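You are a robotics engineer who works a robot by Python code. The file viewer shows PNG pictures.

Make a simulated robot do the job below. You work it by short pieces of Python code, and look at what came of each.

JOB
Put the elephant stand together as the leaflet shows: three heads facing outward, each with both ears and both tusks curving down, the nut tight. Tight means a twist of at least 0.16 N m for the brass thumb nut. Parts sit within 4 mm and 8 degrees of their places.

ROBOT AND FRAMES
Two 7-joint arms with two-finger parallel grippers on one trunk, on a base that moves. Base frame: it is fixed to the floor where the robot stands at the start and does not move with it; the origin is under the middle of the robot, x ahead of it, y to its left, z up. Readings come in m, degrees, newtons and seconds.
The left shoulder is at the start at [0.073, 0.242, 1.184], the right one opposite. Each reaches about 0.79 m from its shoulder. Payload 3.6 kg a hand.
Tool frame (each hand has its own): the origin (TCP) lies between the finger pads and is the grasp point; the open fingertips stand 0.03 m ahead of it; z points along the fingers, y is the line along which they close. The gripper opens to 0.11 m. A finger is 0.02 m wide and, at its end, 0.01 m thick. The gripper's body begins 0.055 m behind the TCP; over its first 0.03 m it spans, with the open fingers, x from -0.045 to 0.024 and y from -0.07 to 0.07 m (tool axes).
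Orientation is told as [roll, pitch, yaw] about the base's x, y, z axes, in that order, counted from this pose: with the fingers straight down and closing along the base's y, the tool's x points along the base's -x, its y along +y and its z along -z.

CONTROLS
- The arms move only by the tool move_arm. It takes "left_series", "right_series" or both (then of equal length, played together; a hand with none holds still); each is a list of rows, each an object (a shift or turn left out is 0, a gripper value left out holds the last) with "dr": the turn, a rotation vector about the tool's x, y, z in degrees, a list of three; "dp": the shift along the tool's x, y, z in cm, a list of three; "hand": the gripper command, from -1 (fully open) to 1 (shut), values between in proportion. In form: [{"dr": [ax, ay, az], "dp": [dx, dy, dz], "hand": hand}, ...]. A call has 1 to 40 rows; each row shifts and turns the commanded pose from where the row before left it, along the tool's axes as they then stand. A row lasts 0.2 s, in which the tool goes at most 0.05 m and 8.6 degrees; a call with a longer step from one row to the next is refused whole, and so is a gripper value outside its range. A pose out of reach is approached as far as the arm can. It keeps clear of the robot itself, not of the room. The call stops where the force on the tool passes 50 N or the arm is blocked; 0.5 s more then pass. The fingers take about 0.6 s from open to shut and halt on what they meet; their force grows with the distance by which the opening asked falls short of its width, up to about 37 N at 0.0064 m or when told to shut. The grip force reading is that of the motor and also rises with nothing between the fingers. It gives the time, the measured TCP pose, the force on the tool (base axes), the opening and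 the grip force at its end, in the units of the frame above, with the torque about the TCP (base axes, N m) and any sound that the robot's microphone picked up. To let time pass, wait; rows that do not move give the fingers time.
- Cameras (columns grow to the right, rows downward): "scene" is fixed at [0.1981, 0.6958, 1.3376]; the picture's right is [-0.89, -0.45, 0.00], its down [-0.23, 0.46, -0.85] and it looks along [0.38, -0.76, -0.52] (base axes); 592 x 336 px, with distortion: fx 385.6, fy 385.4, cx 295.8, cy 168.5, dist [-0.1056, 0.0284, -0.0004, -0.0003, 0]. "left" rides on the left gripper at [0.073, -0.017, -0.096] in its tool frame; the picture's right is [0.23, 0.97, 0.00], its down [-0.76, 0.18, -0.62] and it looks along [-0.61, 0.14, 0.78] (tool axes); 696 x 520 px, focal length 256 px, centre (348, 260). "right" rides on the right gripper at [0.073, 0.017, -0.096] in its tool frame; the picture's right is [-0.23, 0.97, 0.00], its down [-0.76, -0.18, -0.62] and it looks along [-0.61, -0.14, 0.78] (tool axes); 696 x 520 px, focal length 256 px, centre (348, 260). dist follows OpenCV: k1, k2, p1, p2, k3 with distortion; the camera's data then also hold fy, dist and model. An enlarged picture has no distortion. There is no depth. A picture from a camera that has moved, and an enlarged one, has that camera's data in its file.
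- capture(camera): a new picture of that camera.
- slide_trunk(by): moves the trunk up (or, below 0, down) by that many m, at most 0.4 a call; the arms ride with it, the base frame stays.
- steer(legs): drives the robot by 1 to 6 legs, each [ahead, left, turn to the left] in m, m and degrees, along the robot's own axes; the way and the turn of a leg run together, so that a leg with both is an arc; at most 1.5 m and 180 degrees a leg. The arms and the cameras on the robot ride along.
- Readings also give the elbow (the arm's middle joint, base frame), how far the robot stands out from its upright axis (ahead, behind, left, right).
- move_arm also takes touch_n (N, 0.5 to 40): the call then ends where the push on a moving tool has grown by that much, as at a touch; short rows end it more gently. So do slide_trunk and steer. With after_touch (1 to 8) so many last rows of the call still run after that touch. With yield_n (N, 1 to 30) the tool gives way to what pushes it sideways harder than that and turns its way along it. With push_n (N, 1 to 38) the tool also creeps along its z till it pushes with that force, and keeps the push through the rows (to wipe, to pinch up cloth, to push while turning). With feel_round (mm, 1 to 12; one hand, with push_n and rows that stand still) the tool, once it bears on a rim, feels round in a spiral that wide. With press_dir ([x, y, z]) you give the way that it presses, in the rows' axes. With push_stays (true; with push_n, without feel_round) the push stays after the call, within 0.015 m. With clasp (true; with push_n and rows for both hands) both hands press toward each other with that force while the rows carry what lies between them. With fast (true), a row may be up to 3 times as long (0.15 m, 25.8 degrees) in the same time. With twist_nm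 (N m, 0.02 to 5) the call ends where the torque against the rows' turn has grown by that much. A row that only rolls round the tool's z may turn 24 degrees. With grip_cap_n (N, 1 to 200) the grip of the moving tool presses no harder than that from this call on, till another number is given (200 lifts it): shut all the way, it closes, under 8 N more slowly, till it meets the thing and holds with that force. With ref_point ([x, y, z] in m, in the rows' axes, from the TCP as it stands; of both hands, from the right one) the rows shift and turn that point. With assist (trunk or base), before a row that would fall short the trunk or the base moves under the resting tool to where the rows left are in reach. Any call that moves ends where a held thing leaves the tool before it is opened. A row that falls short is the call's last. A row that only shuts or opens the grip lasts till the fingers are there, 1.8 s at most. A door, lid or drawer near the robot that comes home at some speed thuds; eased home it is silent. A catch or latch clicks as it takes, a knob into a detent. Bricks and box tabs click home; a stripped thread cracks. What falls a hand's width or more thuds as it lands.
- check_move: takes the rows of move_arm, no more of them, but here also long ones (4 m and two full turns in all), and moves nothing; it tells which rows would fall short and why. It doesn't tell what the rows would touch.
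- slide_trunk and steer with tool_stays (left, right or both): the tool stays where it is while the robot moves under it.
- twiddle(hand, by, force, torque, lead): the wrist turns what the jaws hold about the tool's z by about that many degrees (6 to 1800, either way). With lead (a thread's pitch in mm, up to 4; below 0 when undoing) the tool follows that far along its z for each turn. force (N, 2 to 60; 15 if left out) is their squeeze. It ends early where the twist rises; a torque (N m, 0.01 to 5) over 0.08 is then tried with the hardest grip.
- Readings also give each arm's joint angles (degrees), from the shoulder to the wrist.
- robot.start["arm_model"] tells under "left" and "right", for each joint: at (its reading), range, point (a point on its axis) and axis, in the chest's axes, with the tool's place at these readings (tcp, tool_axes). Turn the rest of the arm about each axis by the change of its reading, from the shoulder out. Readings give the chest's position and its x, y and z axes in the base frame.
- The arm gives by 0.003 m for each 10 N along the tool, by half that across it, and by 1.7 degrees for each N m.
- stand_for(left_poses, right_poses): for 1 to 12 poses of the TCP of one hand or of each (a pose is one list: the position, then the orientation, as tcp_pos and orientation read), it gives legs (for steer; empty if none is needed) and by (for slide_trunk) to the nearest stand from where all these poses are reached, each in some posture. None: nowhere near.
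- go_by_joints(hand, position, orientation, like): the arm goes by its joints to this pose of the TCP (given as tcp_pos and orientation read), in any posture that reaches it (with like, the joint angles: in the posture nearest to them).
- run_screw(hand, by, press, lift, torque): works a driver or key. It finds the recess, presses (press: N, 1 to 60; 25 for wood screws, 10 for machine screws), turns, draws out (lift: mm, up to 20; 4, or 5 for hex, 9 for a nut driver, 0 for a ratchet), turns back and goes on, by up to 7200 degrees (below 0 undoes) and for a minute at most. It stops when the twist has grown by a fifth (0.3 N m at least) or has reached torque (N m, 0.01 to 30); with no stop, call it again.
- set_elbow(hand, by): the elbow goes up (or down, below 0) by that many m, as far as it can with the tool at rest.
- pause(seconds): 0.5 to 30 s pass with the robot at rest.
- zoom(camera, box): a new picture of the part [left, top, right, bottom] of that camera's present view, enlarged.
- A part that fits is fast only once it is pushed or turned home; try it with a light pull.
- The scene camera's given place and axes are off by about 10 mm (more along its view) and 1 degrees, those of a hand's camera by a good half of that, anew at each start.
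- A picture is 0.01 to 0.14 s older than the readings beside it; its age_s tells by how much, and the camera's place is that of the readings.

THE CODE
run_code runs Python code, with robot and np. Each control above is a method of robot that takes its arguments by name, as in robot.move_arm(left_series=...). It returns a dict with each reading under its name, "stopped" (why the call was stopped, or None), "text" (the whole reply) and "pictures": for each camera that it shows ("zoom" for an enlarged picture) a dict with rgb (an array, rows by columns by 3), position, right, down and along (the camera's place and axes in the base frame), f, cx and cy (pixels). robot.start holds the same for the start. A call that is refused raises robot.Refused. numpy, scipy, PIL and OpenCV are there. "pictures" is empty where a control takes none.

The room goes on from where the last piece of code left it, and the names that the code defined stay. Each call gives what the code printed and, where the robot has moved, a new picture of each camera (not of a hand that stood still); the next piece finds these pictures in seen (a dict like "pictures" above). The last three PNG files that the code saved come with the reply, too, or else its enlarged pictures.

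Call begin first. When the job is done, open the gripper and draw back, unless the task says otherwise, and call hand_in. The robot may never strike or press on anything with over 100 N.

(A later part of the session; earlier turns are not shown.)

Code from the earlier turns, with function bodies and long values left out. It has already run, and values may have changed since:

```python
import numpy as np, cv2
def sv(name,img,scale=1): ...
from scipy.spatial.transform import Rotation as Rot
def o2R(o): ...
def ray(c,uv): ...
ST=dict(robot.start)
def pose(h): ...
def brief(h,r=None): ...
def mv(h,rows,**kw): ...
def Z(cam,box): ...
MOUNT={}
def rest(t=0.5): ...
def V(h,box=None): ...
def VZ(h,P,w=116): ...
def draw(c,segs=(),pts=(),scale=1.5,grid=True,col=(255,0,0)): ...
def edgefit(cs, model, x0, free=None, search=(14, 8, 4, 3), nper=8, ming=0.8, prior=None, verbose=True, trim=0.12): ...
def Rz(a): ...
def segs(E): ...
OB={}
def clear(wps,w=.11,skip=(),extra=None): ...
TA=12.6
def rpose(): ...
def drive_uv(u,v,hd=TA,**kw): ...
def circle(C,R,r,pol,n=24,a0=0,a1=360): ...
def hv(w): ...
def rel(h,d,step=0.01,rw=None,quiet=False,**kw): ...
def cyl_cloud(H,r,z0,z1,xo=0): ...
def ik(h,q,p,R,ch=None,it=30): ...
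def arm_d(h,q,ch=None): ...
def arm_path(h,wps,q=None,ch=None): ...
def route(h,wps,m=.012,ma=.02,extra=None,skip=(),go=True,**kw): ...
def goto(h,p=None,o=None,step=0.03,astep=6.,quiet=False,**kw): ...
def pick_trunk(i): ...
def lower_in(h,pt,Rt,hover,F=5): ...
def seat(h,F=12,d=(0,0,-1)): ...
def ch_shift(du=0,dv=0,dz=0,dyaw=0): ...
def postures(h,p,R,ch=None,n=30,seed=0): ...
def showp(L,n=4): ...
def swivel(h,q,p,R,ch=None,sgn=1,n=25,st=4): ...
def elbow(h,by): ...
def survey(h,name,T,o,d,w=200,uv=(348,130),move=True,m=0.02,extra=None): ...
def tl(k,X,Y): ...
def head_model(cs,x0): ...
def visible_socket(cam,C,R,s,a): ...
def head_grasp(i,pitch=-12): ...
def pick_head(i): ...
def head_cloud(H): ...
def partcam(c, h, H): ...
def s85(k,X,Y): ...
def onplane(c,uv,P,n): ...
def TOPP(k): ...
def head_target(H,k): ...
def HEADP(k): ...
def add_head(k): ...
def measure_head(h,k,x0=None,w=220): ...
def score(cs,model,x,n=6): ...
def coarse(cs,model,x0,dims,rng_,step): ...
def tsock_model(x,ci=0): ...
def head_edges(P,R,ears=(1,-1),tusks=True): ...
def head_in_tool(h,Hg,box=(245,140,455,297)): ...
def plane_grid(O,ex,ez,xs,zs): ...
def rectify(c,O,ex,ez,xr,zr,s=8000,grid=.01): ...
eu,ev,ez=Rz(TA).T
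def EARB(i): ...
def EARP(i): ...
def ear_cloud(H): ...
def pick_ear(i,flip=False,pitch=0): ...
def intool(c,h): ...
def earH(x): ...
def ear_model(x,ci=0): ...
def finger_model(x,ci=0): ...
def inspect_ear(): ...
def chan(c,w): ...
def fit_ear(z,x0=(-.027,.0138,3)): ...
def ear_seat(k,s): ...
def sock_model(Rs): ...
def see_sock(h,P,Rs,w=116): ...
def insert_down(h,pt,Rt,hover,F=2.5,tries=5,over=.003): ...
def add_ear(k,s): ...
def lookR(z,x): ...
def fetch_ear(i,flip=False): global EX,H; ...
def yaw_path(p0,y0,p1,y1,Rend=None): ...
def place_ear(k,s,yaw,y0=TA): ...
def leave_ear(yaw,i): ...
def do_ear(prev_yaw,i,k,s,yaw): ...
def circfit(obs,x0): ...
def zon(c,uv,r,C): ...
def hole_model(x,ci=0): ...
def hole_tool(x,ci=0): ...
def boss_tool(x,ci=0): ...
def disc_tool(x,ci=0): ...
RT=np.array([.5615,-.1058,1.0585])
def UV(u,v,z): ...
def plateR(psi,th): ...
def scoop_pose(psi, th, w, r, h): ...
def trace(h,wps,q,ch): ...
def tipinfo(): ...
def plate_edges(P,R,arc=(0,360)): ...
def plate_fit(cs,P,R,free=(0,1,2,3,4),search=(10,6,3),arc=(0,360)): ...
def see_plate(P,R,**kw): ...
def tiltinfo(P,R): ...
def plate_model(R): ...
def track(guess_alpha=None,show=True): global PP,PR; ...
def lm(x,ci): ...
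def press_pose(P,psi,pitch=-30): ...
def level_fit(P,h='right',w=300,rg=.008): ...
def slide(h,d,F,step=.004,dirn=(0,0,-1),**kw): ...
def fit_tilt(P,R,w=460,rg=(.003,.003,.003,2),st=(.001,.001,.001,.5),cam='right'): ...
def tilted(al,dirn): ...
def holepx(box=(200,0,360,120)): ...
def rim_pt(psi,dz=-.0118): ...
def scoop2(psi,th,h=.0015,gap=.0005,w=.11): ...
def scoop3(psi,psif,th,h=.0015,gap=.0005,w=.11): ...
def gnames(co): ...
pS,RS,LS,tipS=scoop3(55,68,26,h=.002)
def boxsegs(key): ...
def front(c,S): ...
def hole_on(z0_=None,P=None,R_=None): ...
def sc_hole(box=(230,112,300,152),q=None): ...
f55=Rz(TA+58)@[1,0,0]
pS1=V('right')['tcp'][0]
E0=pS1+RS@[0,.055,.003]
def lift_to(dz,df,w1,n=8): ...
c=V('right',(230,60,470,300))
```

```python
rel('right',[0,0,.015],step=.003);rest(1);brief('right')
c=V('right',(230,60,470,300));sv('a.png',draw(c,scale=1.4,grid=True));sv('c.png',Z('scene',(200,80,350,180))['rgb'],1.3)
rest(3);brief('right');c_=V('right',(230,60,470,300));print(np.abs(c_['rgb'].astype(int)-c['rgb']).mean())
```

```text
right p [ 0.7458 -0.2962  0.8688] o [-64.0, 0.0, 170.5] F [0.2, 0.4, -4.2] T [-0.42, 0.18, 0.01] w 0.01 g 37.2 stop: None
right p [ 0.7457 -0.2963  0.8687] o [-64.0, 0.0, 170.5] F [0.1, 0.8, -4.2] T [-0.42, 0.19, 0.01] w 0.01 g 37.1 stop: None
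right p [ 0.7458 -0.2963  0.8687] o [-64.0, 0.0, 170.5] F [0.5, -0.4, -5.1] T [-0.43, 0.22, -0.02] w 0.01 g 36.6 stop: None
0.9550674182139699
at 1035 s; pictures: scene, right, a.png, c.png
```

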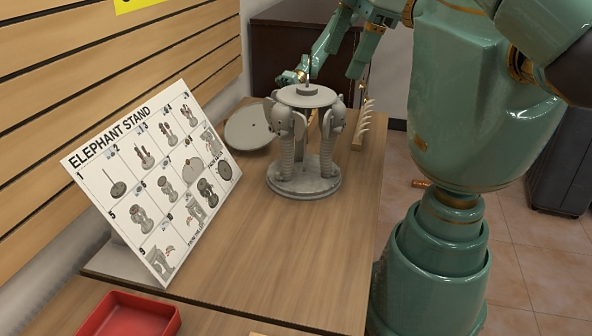

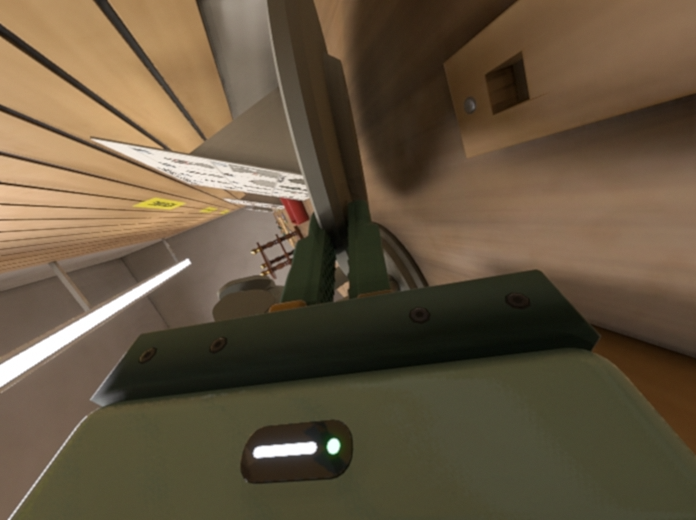

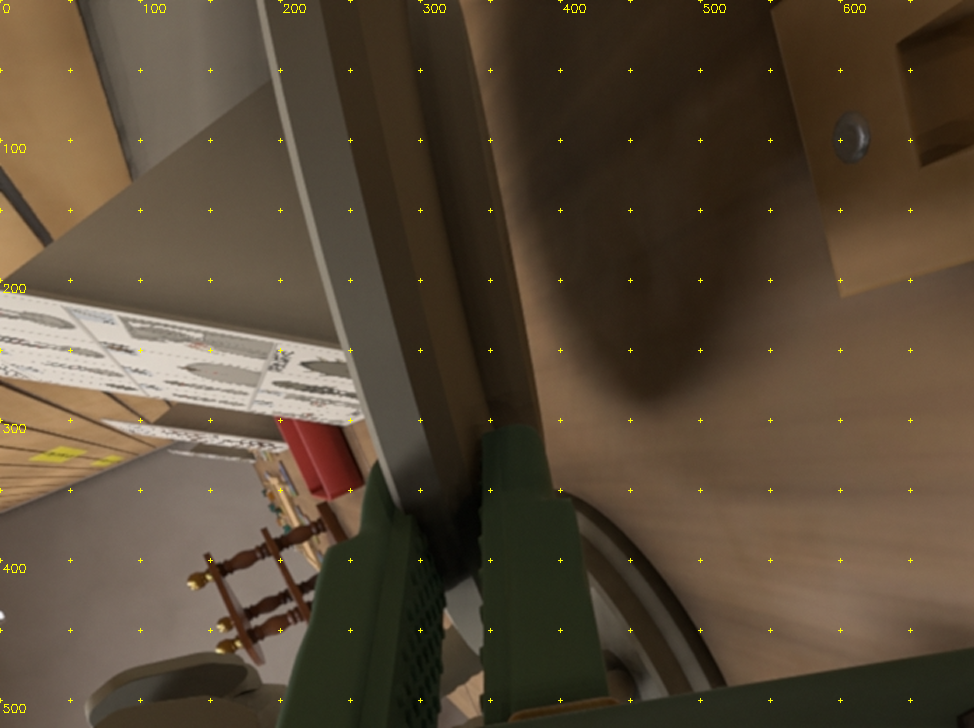

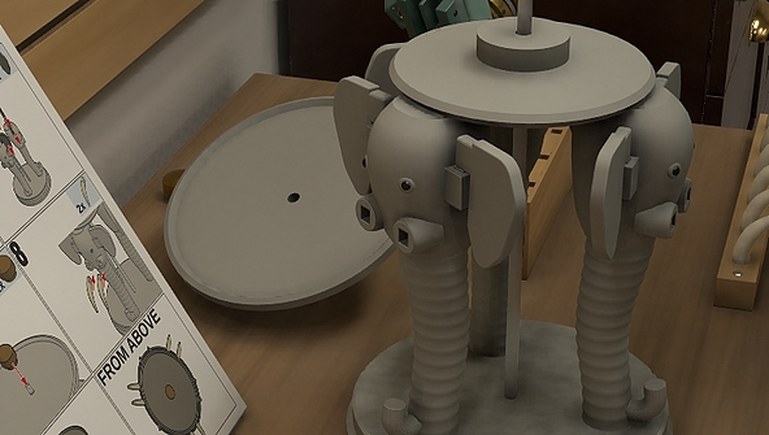

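```python
OB.pop('plate',None)
HP=(np.array([.025,-.005,.098]),np.stack([[1,0,0],[0,0,1],[0,-1,0]],1).astype(float))
print(np.linalg.det(HP[1]))
def plate_cloud(H): return np.vstack([cyl_cloud(H,.1,-.012,.001),cyl_cloud(H,.052,-.022,-.012),cyl_cloud(H,.075,-.012,0)])
p,R=pose('right');RL=plateR(68,0)[0]
pc=plate_cloud(HP)
w1=(p+[0,0,.10],R);w2=(p+[0,0,.20],plateR(68,13)[0]);w3=(p+[0,0,.25],RL)
route('right',[w1,w2,w3],extra=pc,go=False)
x,y,h=rpose();ru=Rz(-TA)@[x,y,0];print(ru,h)
for (u,v,hd) in [(ru[0],ru[1],h),(.05,-.32,h),(0,-.3,h),(.05,-.2,TA),(.0,-.25,TA+14)]:
  ch=ch_shift(u-ru[0],v-ru[1],0,hd-h)
  for psi in (50,68,90):
    Rl=plateR(psi,0)[0];pt=np.r_[RT[:2],1.046]-Rl@HP[0]
    ps=postures('right',pt,Rl,ch,n=16)
    print((round(u,2),round(v,2),round(hd)),psi,[(round(a[0],3),a[1],a[2].round(0).tolist(),round(a[3])) for a in sorted(ps,key=lambda a:-min(a[0]*300,a[3]))[:1]])
```

```text
1.0
{'table': 0.016, 'ears': 0.031, 'trunks': 0.046, 'H1': 0.047} ({'cab': 0.077, 'ears': 0.106, 'trunks': 0.164}, array([ 111.,  106., -113.,  121.,   -1.,   30.,  -25.]), np.float64(0.0001)) every row is in reach
[ 0.0992 -0.3212  0.    ] 39.8
(np.float64(0.1), np.float64(-0.32), 40) 50 []
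(np.float64(0.1), np.float64(-0.32), 40) 68 []
(np.float64(0.1), np.float64(-0.32), 40) 90 [(0.084, 'cab', [99.0, 90.0, -127.0, 139.0, 35.0, 28.0, -80.0], 5)]
(0.05, -0.32, 40) 50 []
(0.05, -0.32, 40) 68 []
(0.05, -0.32, 40) 90 [(0.088, 'tusks', [-8.0, 50.0, 7.0, 129.0, 136.0, -45.0, -146.0], 15)]
(0, -0.3, 40) 50 []
(0, -0.3, 40) 68 [(0.118, 'cab', [50.0, 88.0, -78.0, 140.0, 91.0, 31.0, -134.0], 4)]
(0, -0.3, 40) 90 [(0.122, 'cab', [93.0, 86.0, -113.0, 119.0, 14.0, 41.0, -57.0], 25)]
(0.05, -0.2, 13) 50 [(0.14, 'tusks', [-3.0, -22.0, 7.0, 144.0, 87.0, -95.0, -115.0], 0)]
(0.05, -0.2, 13) 68 [(0.091, 'tusks', [9.0, 10.0, 4.0, 130.0, 109.0, -82.0, -113.0], 14)]
(0.05, -0.2, 13) 90 [(0.146, 'H1', [69.0, 60.0, -80.0, 106.0, -21.0, 52.0, -29.0], 38)]
(0.0, -0.25, 27) 50 [(0.14, 'E01', [89.0, 67.0, -120.0, 144.0, 114.0, 59.0, -172.0], 0)]
(0.0, -0.25, 27) 68 [(0.14, 'E1-1', [39.0, 75.0, -58.0, 131.0, 63.0, 12.0, -96.0], 13)]
(0.0, -0.25, 27) 90 [(0.134, 'cab', [60.0, 70.0, -71.0, 108.0, -14.0, 47.0, -32.0], 36)]
at 1035 s; pictures: scene
```

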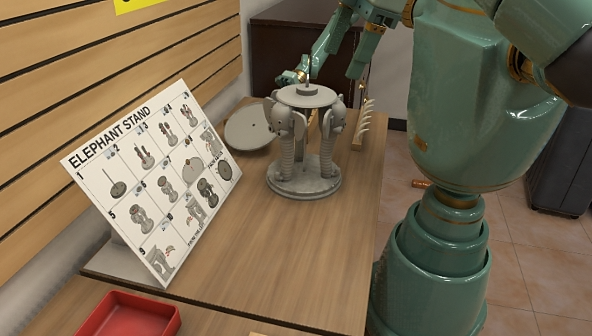

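```python
w3=(p+[0,0,.27],RL)
route('right',[w1,w2,w3],extra=pc,step=.015,astep=3)
rest(.5);brief('right')
c_=V('right',(230,60,470,300));sv('a.png',draw(c_,scale=1.4,grid=True))
```

```text
right at [ 0.7457 -0.2948  1.1384] [-90.2, -0.1, 170.7] q [98.8, 106.4, -97.9, 121.9, 2.2, 30.0, -23.0] arm cab 0.09 hand {'table': 0.016, 'ears': 0.031, 'trunks': 0.046, 'H1': 0.047}
right p [ 0.7461 -0.2945  1.1383] o [-90.2, -0.1, 170.7] F [0.0, -1.0, -4.7] T [-0.47, 0.17, -0.04] w 0.01 g 37.2 stop: None
at 1041 s; pictures: scene, right, a.png
```

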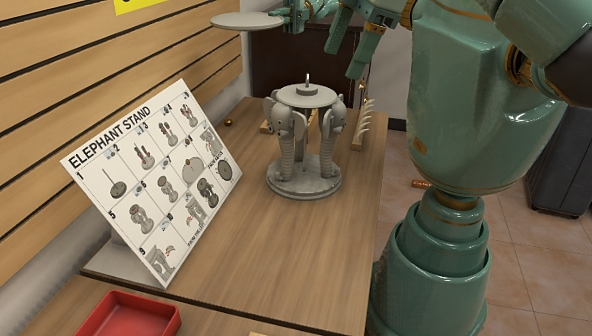

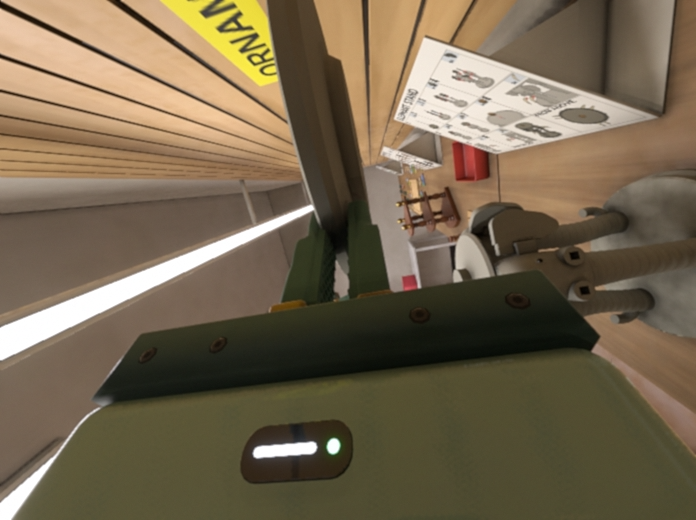

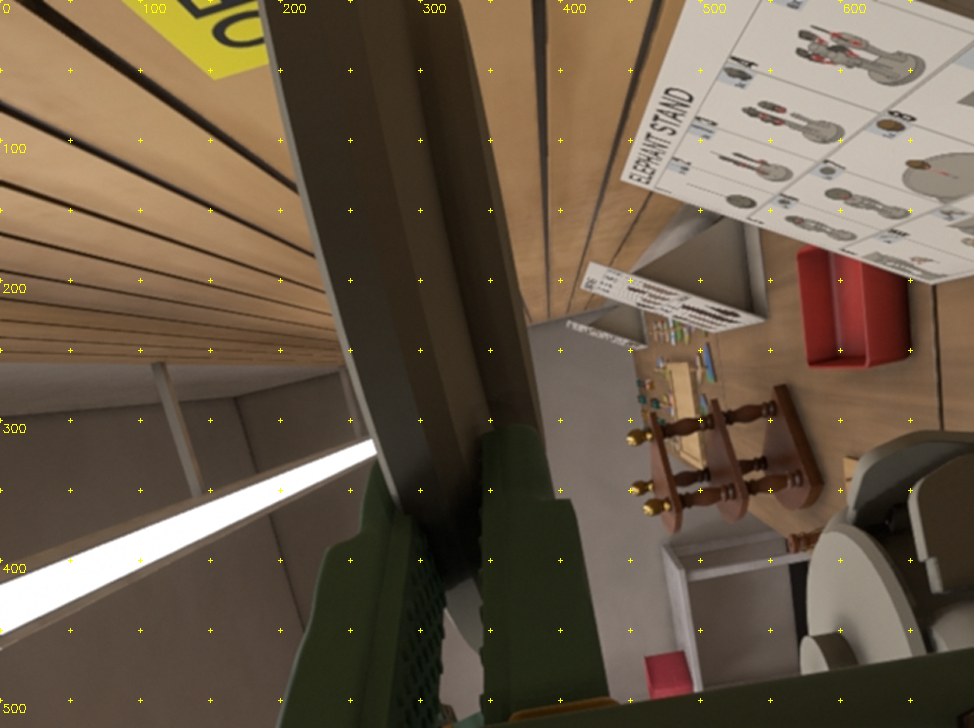

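```python
drive_uv(.05,-.2,TA)
rest(.5);brief('right');brief('left');print(Rz(-TA)@pose('right')[0],Rz(-TA)@pose('left')[0])
c2_=V('right',(230,60,470,300));sv('a.png',draw(c2_,scale=1.4,grid=True))
```

```text
robot 0.0924 -0.1805 13.1 uv [ 0.0508 -0.1963] None [0.474, 0.294, 0.533, 0.608]
right p [ 0.6096 -0.4485  1.1367] o [-90.1, -0.2, 143.9] F [-0.1, -0.1, -5.0] T [-0.35, 0.41, 0.03] w 0.01 g 36.7 stop: None
left p [0.482  0.1129 1.2015] o [-10.2, -15.1, 21.1] F [-0.1, -0.3, 0.1] T [0.03, -0.04, 0.02] w 0.0749 g 0.0 stop: None
[ 0.4971 -0.5707  1.1367] [0.495  0.005  1.2015]
at 1044 s; pictures: scene, right, left, a.png
```

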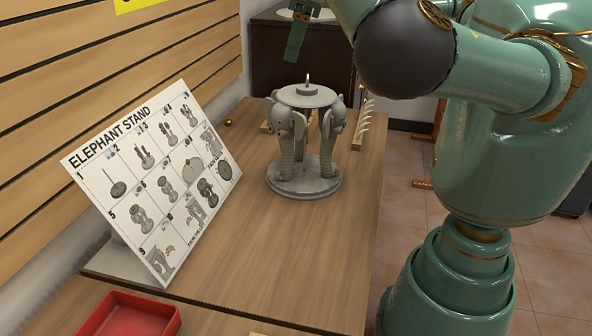

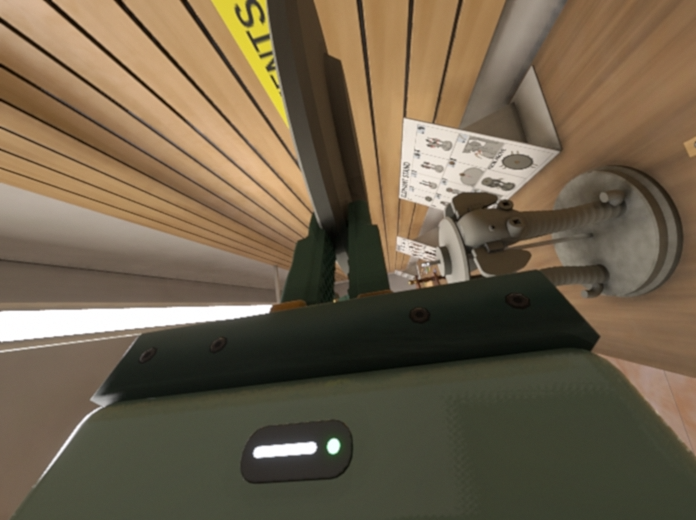

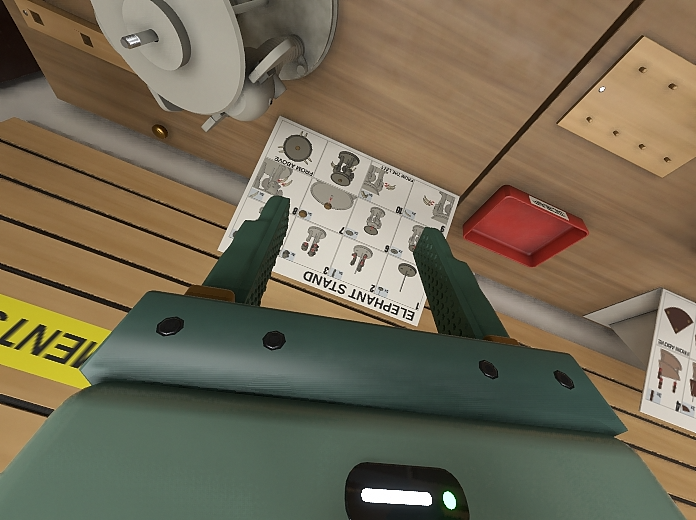

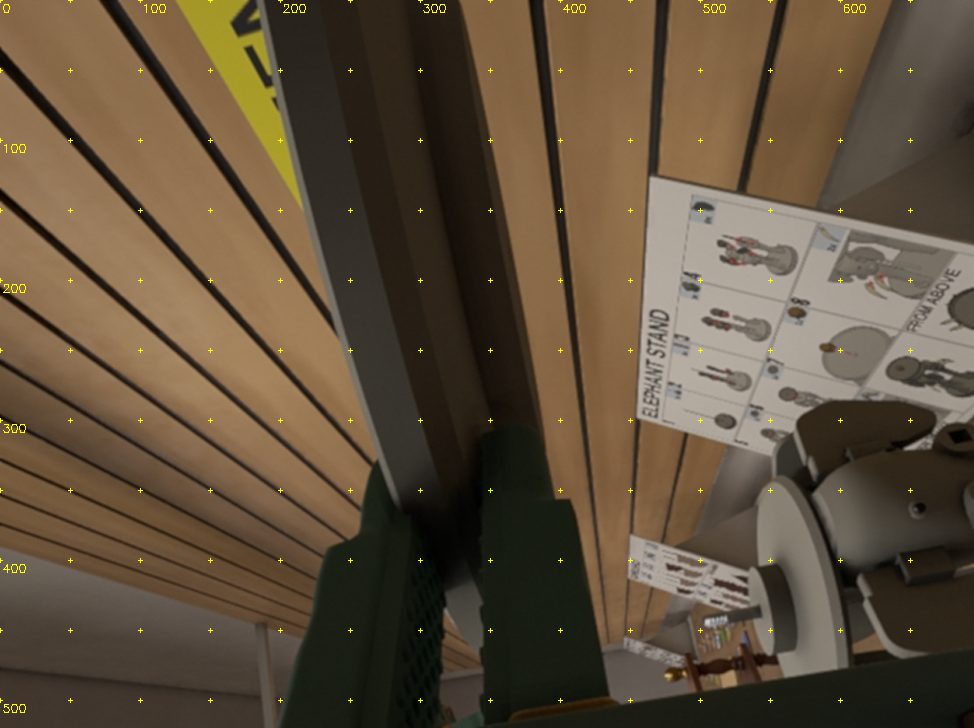

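```python
oL=o2R([0,20,TA+90]);print(oL)
tL=MOUNT['left'][0]
pL=np.r_[RT[:2],1.27]-oL@tL
print(pL,pL+oL@[0,0,.03])
route('left',[(pose('left')[0]+[0,0,.02],oL),(pL,oL)],go=False)
oL2=o2R([0,-20,TA+90]);pL2=np.r_[RT[:2],1.27]-oL2@tL;print(pL2,oL2[:,2])
route('left',[(pose('left')[0]+[0,0,.02],oL2),(pL2,oL2)],go=False)
```

```text
[[ 0.205  -0.9759  0.0746]
 [-0.9171 -0.2181 -0.3338]
 [ 0.342  -0.     -0.9397]]
[ 0.5372 -0.0756  1.1546] [ 0.5394 -0.0856  1.1264]
{'rod': 0.072, 'boss': 0.099, 'disc': 0.112, 'H2': 0.124} ({'E21': 0.229, 'disc': 0.234, 'rod': 0.234}, array([  97.,   16.,  -58.,   95., -130.,  127.,  -55.]), np.float64(0.0)) every row is in reach
[ 0.5228 -0.0111  1.204 ] [-0.0746  0.3338 -0.9397]
{'rod': 0.15, 'disc': 0.164, 'boss': 0.167, 'H2': 0.173} ({'shelf': 0.273, 'rod': 0.276, 'boss': 0.303}, array([ 127.,   10.,  -90.,   81., -143.,  163.,  -93.]), np.float64(0.0)) every row is in reach
at 1044 s; pictures: scene
```

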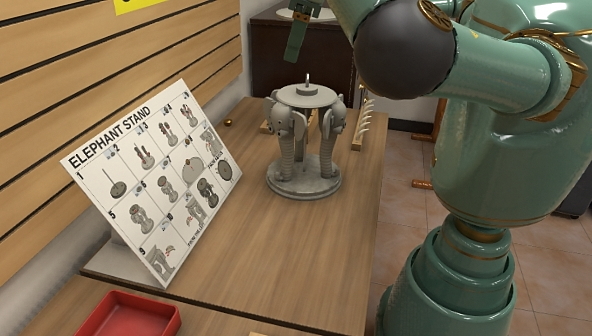

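```python
oL=o2R([0,10,TA+90]);pL=np.r_[RT[:2],1.29]-oL@tL
route('left',[(pose('left')[0]+[0,0,.02],oL),(pL,oL)])
rest(1)
zrod=VZ('left',RT,60)
S=segs(circle(RT,np.eye(3),.004,1,24))+segs(circle(np.r_[RT[:2],1.0245],np.eye(3),.026,1,48))
sv('a.png',draw(zrod,S,[RT],scale=1.3));print(zrod['position'])
```

```text
left at [ 0.5357 -0.0555  1.1831] [-0.1, 9.9, 102.7] q [107.1, 15.9, -66.4, 89.8, -128.8, 134.5, -61.9] arm rod 0.267 hand {'rod': 0.103, 'boss': 0.131, 'disc': 0.14, 'H2': 0.152}
[ 0.5663 -0.105   1.2917]
at 1050 s; pictures: scene, left, a.png
```

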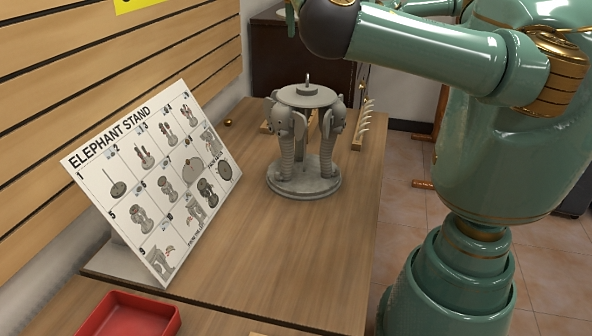

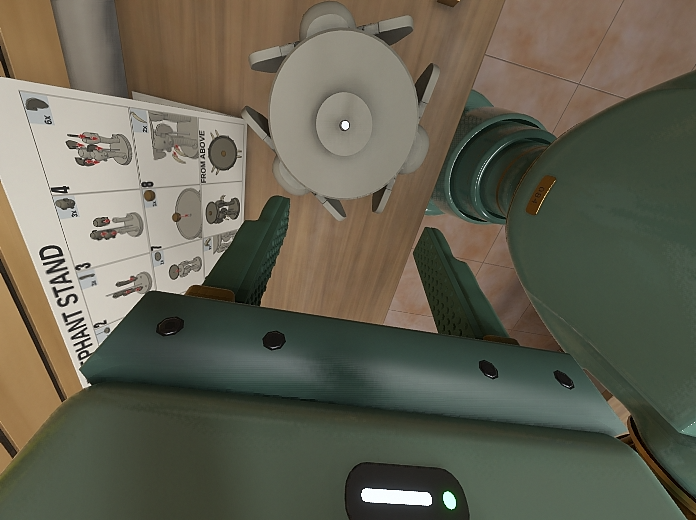

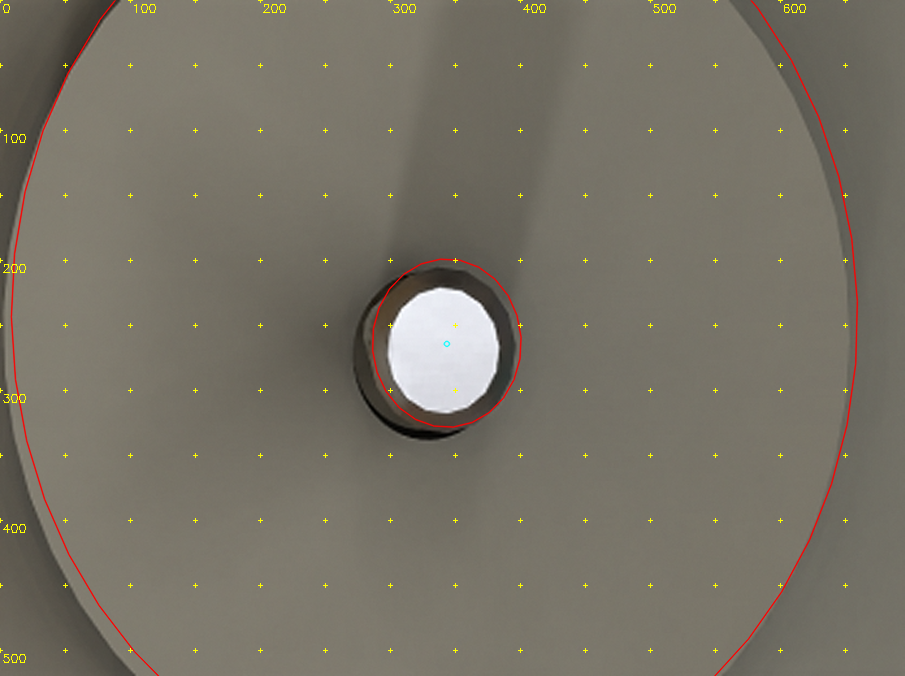

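```python
rel('left',np.r_[RT[:2]-zrod['position'][:2],0],quiet=True);rest(.5)
zrod=VZ('left',RT,60);print(zrod['position']);sv('r.png',draw(zrod,S,[RT],scale=1.))
R90=plateR(90,0)[0]
pt=np.r_[RT[:2],1.103]-R90@HP[0]
p,R=pose('right')
wa=(UV(.52,-.52,1.11),plateR(70,0)[0]);wb=(pt-ev*.1,R90)
route('right',[wa,wb,(pt,R90)],extra=pc,go=False)
```

```text
[ 0.5594 -0.1057  1.2921]
{'rod': 0.021, 'boss': 0.056, 'H1': 0.057, 'E1-1': 0.063} ({'cab': 0.112, 'H1': 0.166, 'E1-1': 0.171}, array([ 93.,  63., -99., 110.,  -7.,  50., -31.]), np.float64(0.0)) every row is in reach
at 1051 s; pictures: scene, left, r.png
```

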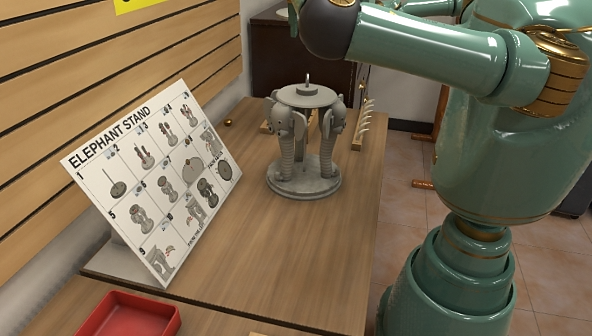

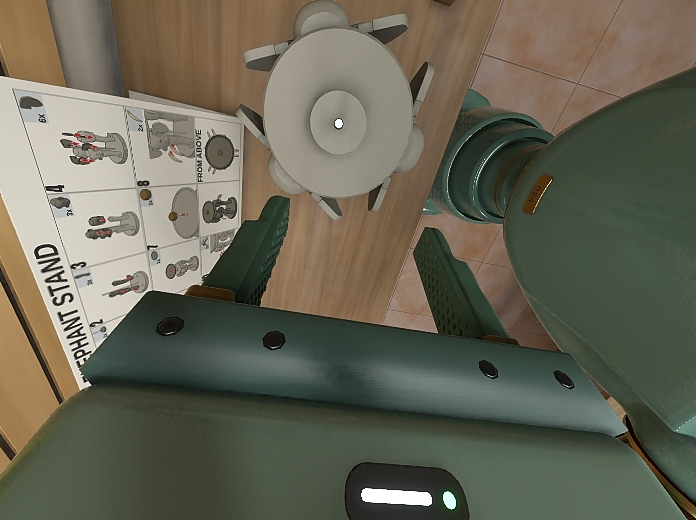

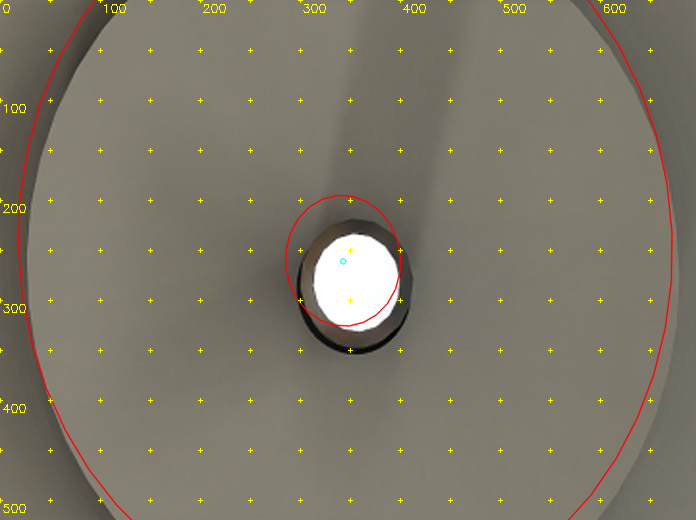

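```python
BOXL=(309,101,369,146)
zrod=V('left',BOXL);zrodF=V('left')
route('right',[wa,wb,(pt,R90)],extra=pc,step=.015,astep=3)
rest(1);brief('right');brief('left')
zh=V('left',BOXL);zF=V('left',(160,0,520,270))
sv('r.png',draw(zrod,scale=1.));sv('h.png',draw(zh,scale=1.));sv('f.png',draw(zF,scale=1.3))
```

```text
right at [ 0.557  -0.2078  1.0984] [-89.9, -0.2, -167.4] q [95.4, 63.3, -102.6, 110.5, -5.1, 50.4, -33.2] arm H1 0.166 hand {'rod': 0.021, 'boss': 0.056, 'H1': 0.057, 'E1-1': 0.063}
right p [ 0.557  -0.2076  1.0983] o [-89.9, -0.3, -167.4] F [0.3, 0.1, -5.0] T [-0.51, -0.01, 0.01] w 0.01 g 37.4 stop: None
left p [ 0.5285 -0.0567  1.1832] o [-0.1, 9.9, 102.6] F [0.3, -0.2, -0.3] T [0.0, 0.01, -0.01] w 0.0749 g 0.0 stop: None
at 1058 s; pictures: scene, right, r.png, h.png, f.png
```

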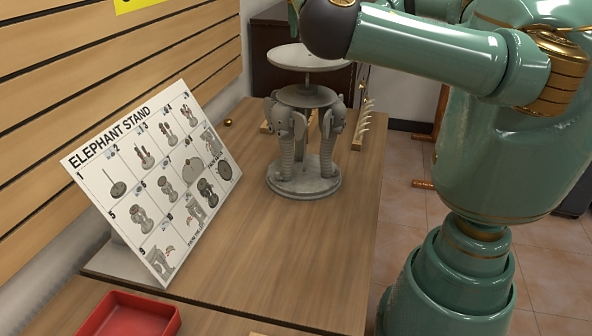

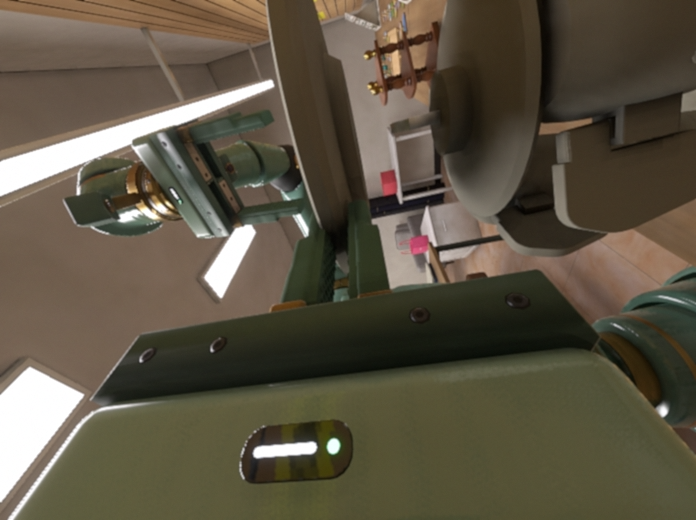

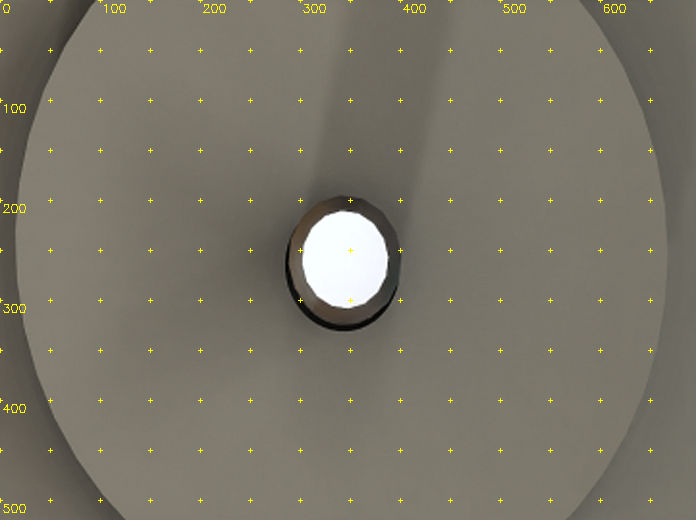

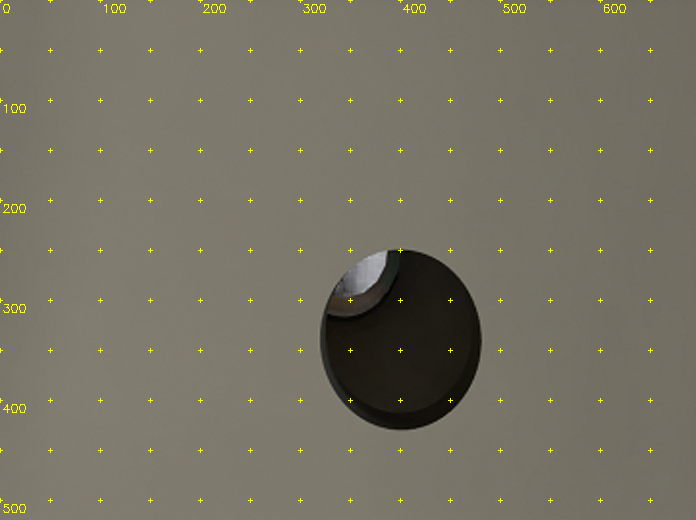

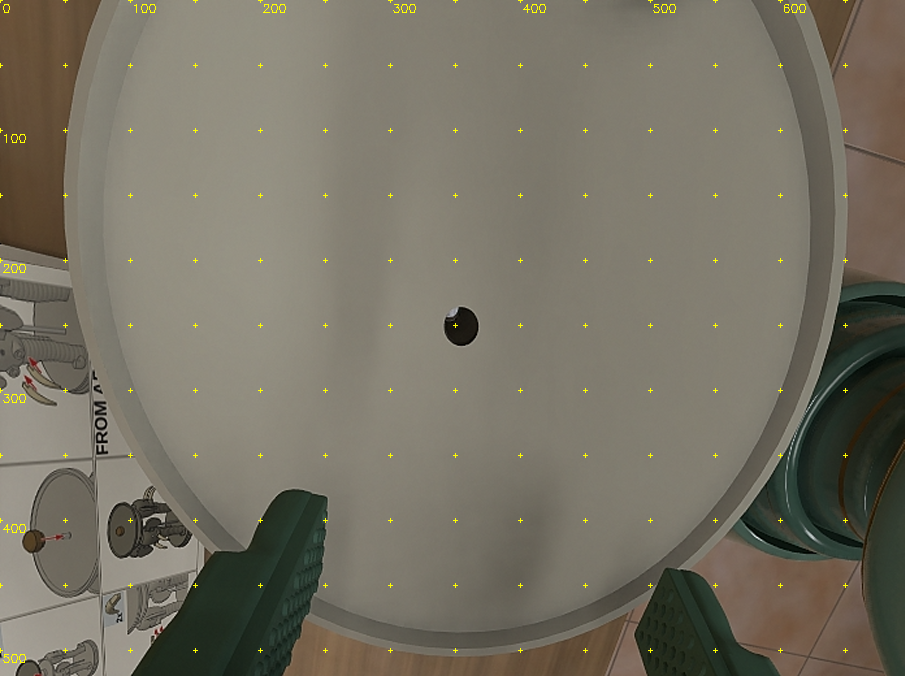

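```python
def plate_fit2(P,show=True):
    zF=V('left',(160,0,520,270));zR=V('right',(200,0,520,240))
    mm=plate_model(np.eye(3))
    x,s=coarse([zF],mm,np.r_[P,0,0],(0,1,2),(.002,.002,.003),(.001,.001,.001))
    x=edgefit([zF],mm,x,nper=1,trim=.5,search=(8,4,3),ming=.5)
    R_=Rot.from_rotvec(np.radians([x[3],x[4],0])).as_matrix()
    return x,R_,zF,zR
o_,d_=ray(zh,(400,340));Ph=o_+d_*(1.1006-o_[2])/d_[2];print(Ph,(Ph-RT)*1000)
x,R_,zF,zR=plate_fit2(Ph+[0,0,.0024]);print(x)
def plate_full(P,R): return segs(circle(P,R,.0979,1,90))+segs(circle(P+R@[0,0,-.0071],R,.0979,1,90))+segs(circle(P+R@[0,0,-.0213],R,.051,1,90))
sv('f.png',draw(zF,segs(plate_edges(x[:3],R_)),scale=1.3,grid=False))
sv('r.png',draw({**zR,'rgb':np.clip(zR['rgb']*1.5,0,255).astype(np.uint8)},plate_full(x[:3],R_),scale=1.4,grid=False))
```

```text
[ 0.5555 -0.1032  1.1006] [-6.0319  2.6188 42.1   ]
edgefit n 48 med 0.06 p90 1.46
[ 0.5553 -0.1031  1.1043 -0.4053 -0.1126]
at 1058 s; pictures: f.png, r.png
```

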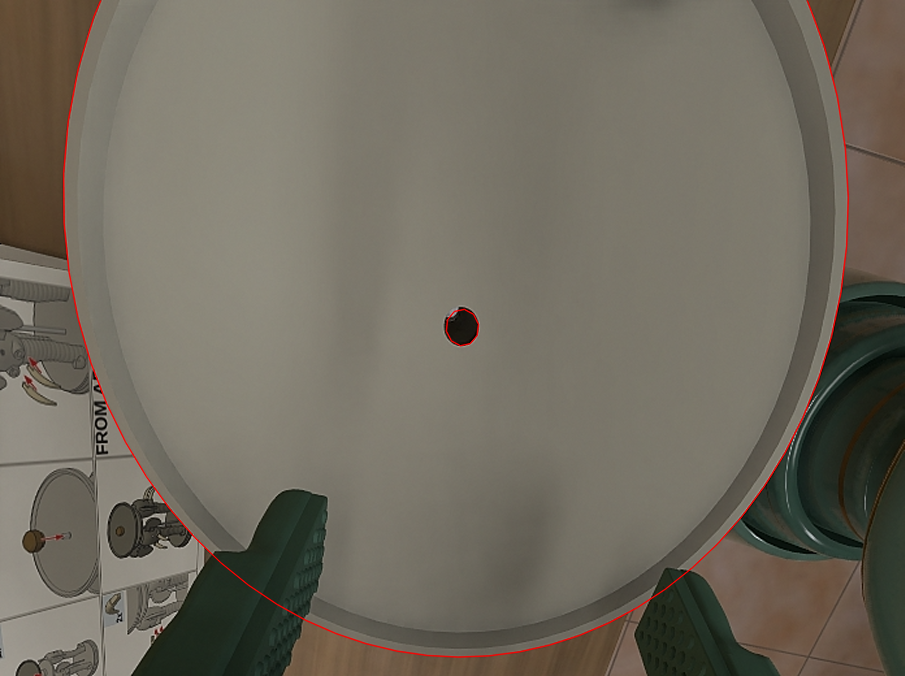

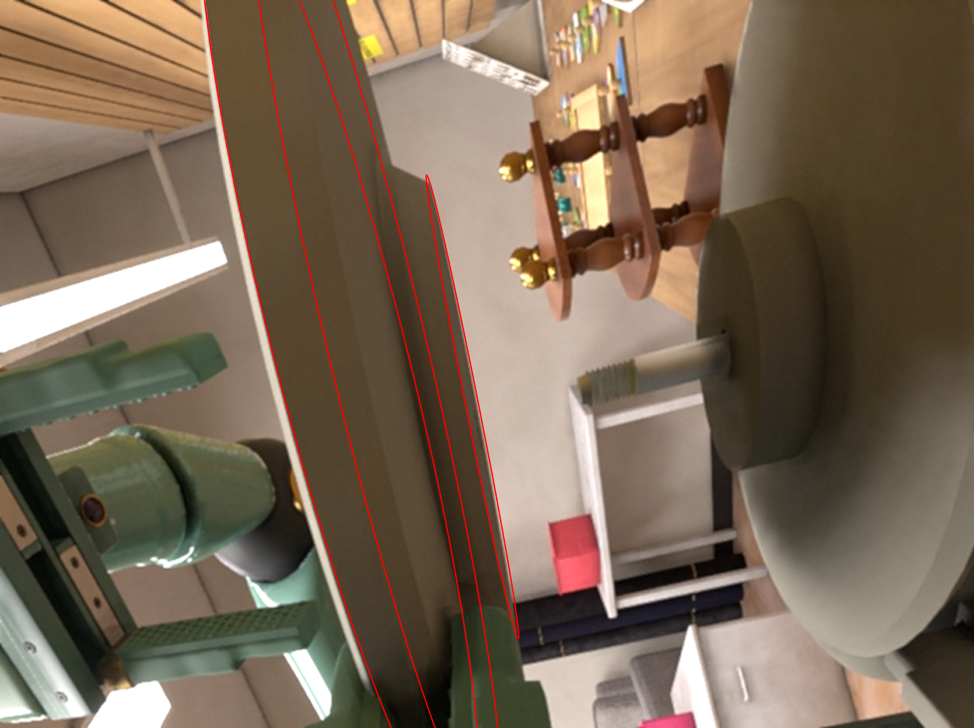

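```python
def at_z(c,uv,z):
    o_,d_=ray(c,uv);return o_+d_*(z-o_[2])/d_[2]
d=at_z(zh,(345,259),1.102)-at_z(zh,(400,340),1.102);print(d*1000)
gapz=x[2]-.0213-RT[2];print(gapz)
rel('right',d+[0,0,-(gapz-.006)],step=.004,touch_n=3);rest(1)
zh=V('left',BOXL);sv('h.png',draw({**zh,'rgb':np.clip(zh['rgb']*1.5,0,255).astype(np.uint8)},scale=1.4))
zR=V('right',(300,60,460,180));sv('r.png',np.clip(zR['rgb']*1.5,0,255).astype(np.uint8))
```

```text
[ 4.5091 -2.375   0.    ]
0.0245457649508507
right p [ 0.5636 -0.2083  1.0799] o [-89.9, -0.3, -167.4] F [-0.6, -0.3, -5.3] T [-0.52, -0.02, -0.02] w 0.01 g 36.8 stop: None
at 1061 s; pictures: scene, right, h.png, r.png
```

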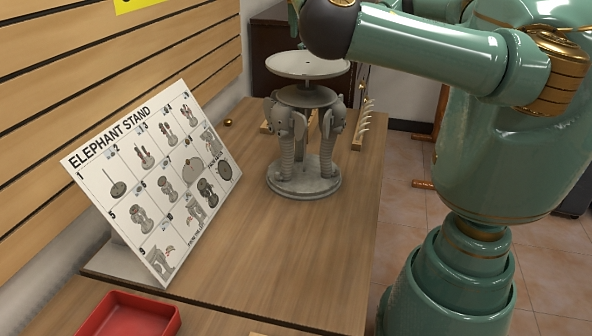

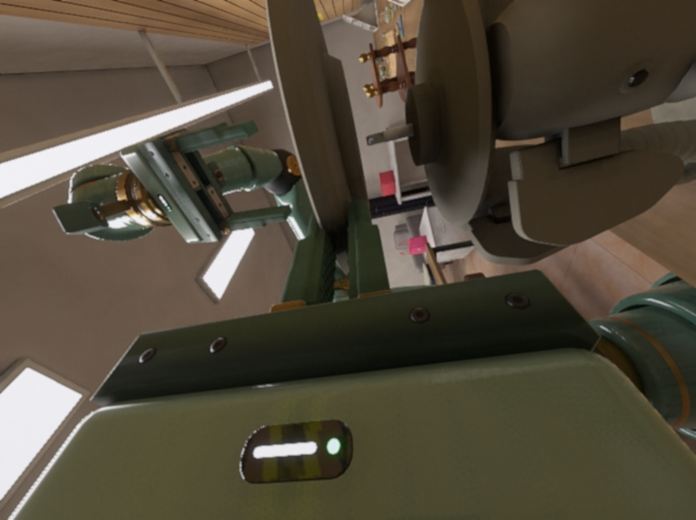

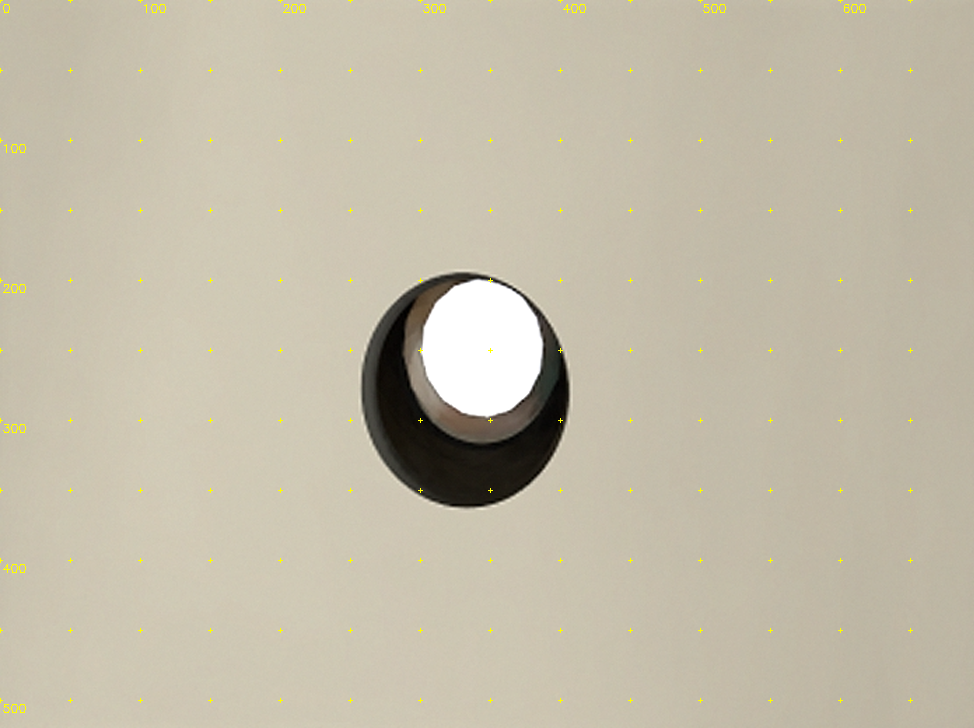

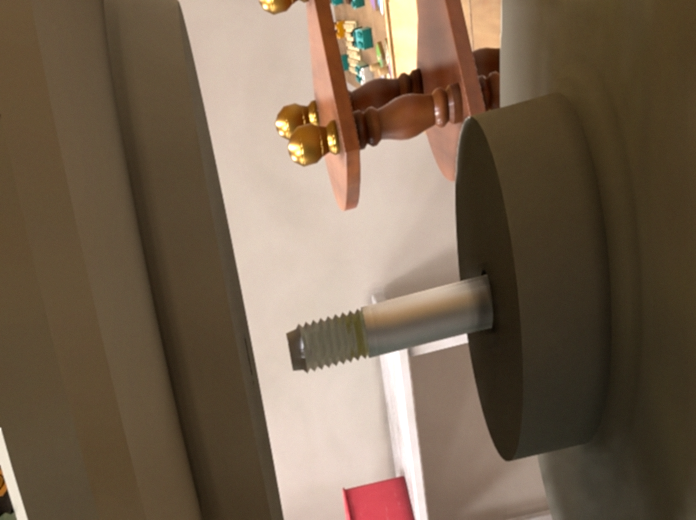

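```python
def sight():
    rest(.5);z=V('left',BOXL);g=cv2.GaussianBlur(z['rgb'].mean(2).astype(np.float32),(0,0),1)
    bg=np.median(g);from scipy.ndimage import binary_fill_holes
    mk=(np.abs(g-bg)>28);mk=cv2.morphologyEx(mk.astype(np.uint8),cv2.MORPH_CLOSE,np.ones((15,15),np.uint8))
    cn=max(cv2.findContours(mk,cv2.RETR_EXTERNAL,cv2.CHAIN_APPROX_NONE)[0],key=cv2.contourArea);hl=cv2.convexHull(cn);M=cv2.moments(hl);hc=np.array([M['m10'],M['m01']])/M['m00']
    mk=(g>bg+25).astype(np.uint8);cn=max(cv2.findContours(mk,cv2.RETR_EXTERNAL,cv2.CHAIN_APPROX_NONE)[0],key=cv2.contourArea);M=cv2.moments(cv2.convexHull(cn));rc=np.array([M['m10'],M['m01']])/M['m00']
    print('hole',hc.round(1),'rod',rc.round(1));return hc,rc,z
d=at_z(zh,(345,248),1.07)-at_z(zh,(335,273),1.07);print(d*1000)
rel('right',d,step=.004)
hc,rc,zh=sight();sv('h.png',draw({**zh,'rgb':np.clip(zh['rgb']*1.3,0,255).astype(np.uint8)},scale=1.4))
```

```text
[ 0.001  -1.6066  0.    ]
right p [ 0.5631 -0.2093  1.0808] o [-89.9, -0.3, -167.4] F [0.2, 0.3, -4.5] T [-0.54, -0.01, 0.01] w 0.01 g 37.4 stop: None
hole [348.4 250.4] rod [343.8 248.5]
at 1062 s; pictures: scene, h.png
```

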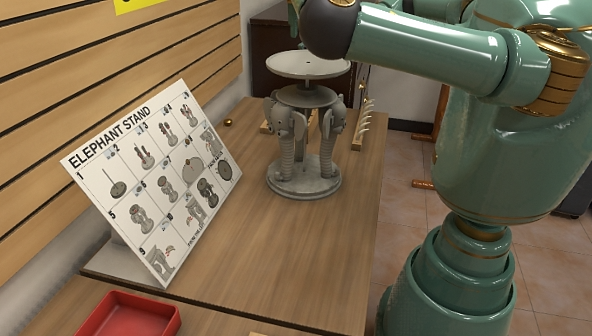

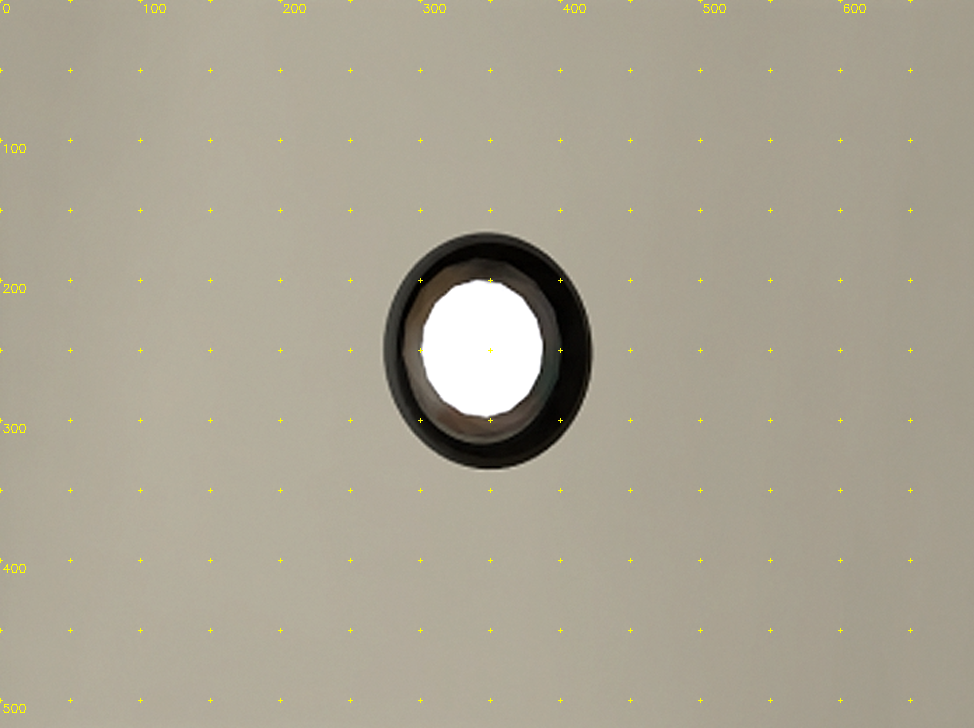

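```python
d=at_z(zh,rc,1.07)-at_z(zh,hc+[1.5,1],1.07)
rel('right',d+[0,0,-.004],step=.002);hc,rc,zh=sight()
for i in range(3):
    d=at_z(zh,rc,1.07)-at_z(zh,hc+[1.5,1],1.07);print(d*1000)
    r=rel('right',d*.7+[0,0,-.005],step=.0015,touch_n=3);hc,rc,zh=sight();brief('right')
    if r['stopped']: break
sv('h.png',draw({**zh,'rgb':np.clip(zh['rgb']*1.3,0,255).astype(np.uint8)},scale=1.))
zR=V('right',(300,60,460,180));sv('r.png',np.clip(zR['rgb']*1.5,0,255).astype(np.uint8))
```

```text
right p [ 0.5637 -0.21    1.0741] o [-89.9, -0.2, -167.4] F [0.0, 0.4, -4.8] T [-0.5, 0.03, 0.0] w 0.01 g 36.5 stop: None
hole [337.8 249.9] rod [343.9 248. ]
[-0.201  -0.2794  0.    ]
right p [ 0.5629 -0.2111  1.07  ] o [-89.9, -0.3, -167.4] F [0.2, 0.3, -4.7] T [-0.53, -0.02, 0.04] w 0.01 g 37.4 stop: None
hole [348.7 236.6] rod [344.4 247.9]
right p [ 0.563  -0.2116  1.0698] o [-89.9, -0.3, -167.4] F [0.0, 0.3, -5.1] T [-0.51, 0.01, -0.02] w 0.01 g 37.1 stop: None
[0.1001 0.7028 0.    ]
right p [ 0.5629 -0.2104  1.0657] o [-89.9, -0.2, -167.4] F [-1.0, -0.3, -5.4] T [-0.5, -0.05, 0.01] w 0.01 g 36.6 stop: None
hole [340.2 252.9] rod [344.  248.2]
right p [ 0.5628 -0.2103  1.0657] o [-89.9, -0.3, -167.4] F [-0.1, -0.6, -5.1] T [-0.49, -0.03, 0.0] w 0.01 g 36.6 stop: None
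[ 0.0002 -0.363   0.    ]
right p [ 0.5638 -0.2118  1.0609] o [-89.9, -0.3, -167.4] F [0.1, 1.3, -5.7] T [-0.5, -0.03, 0.03] w 0.01 g 36.8 stop: None
hole [344.2 234.2] rod [344.9 247. ]
right p [ 0.5638 -0.2117  1.0611] o [-89.9, -0.3, -167.4] F [-0.1, 1.2, -5.0] T [-0.51, -0.03, 0.03] w 0.01 g 36.3 stop: None
at 1069 s; pictures: scene, right, h.png, r.png
```

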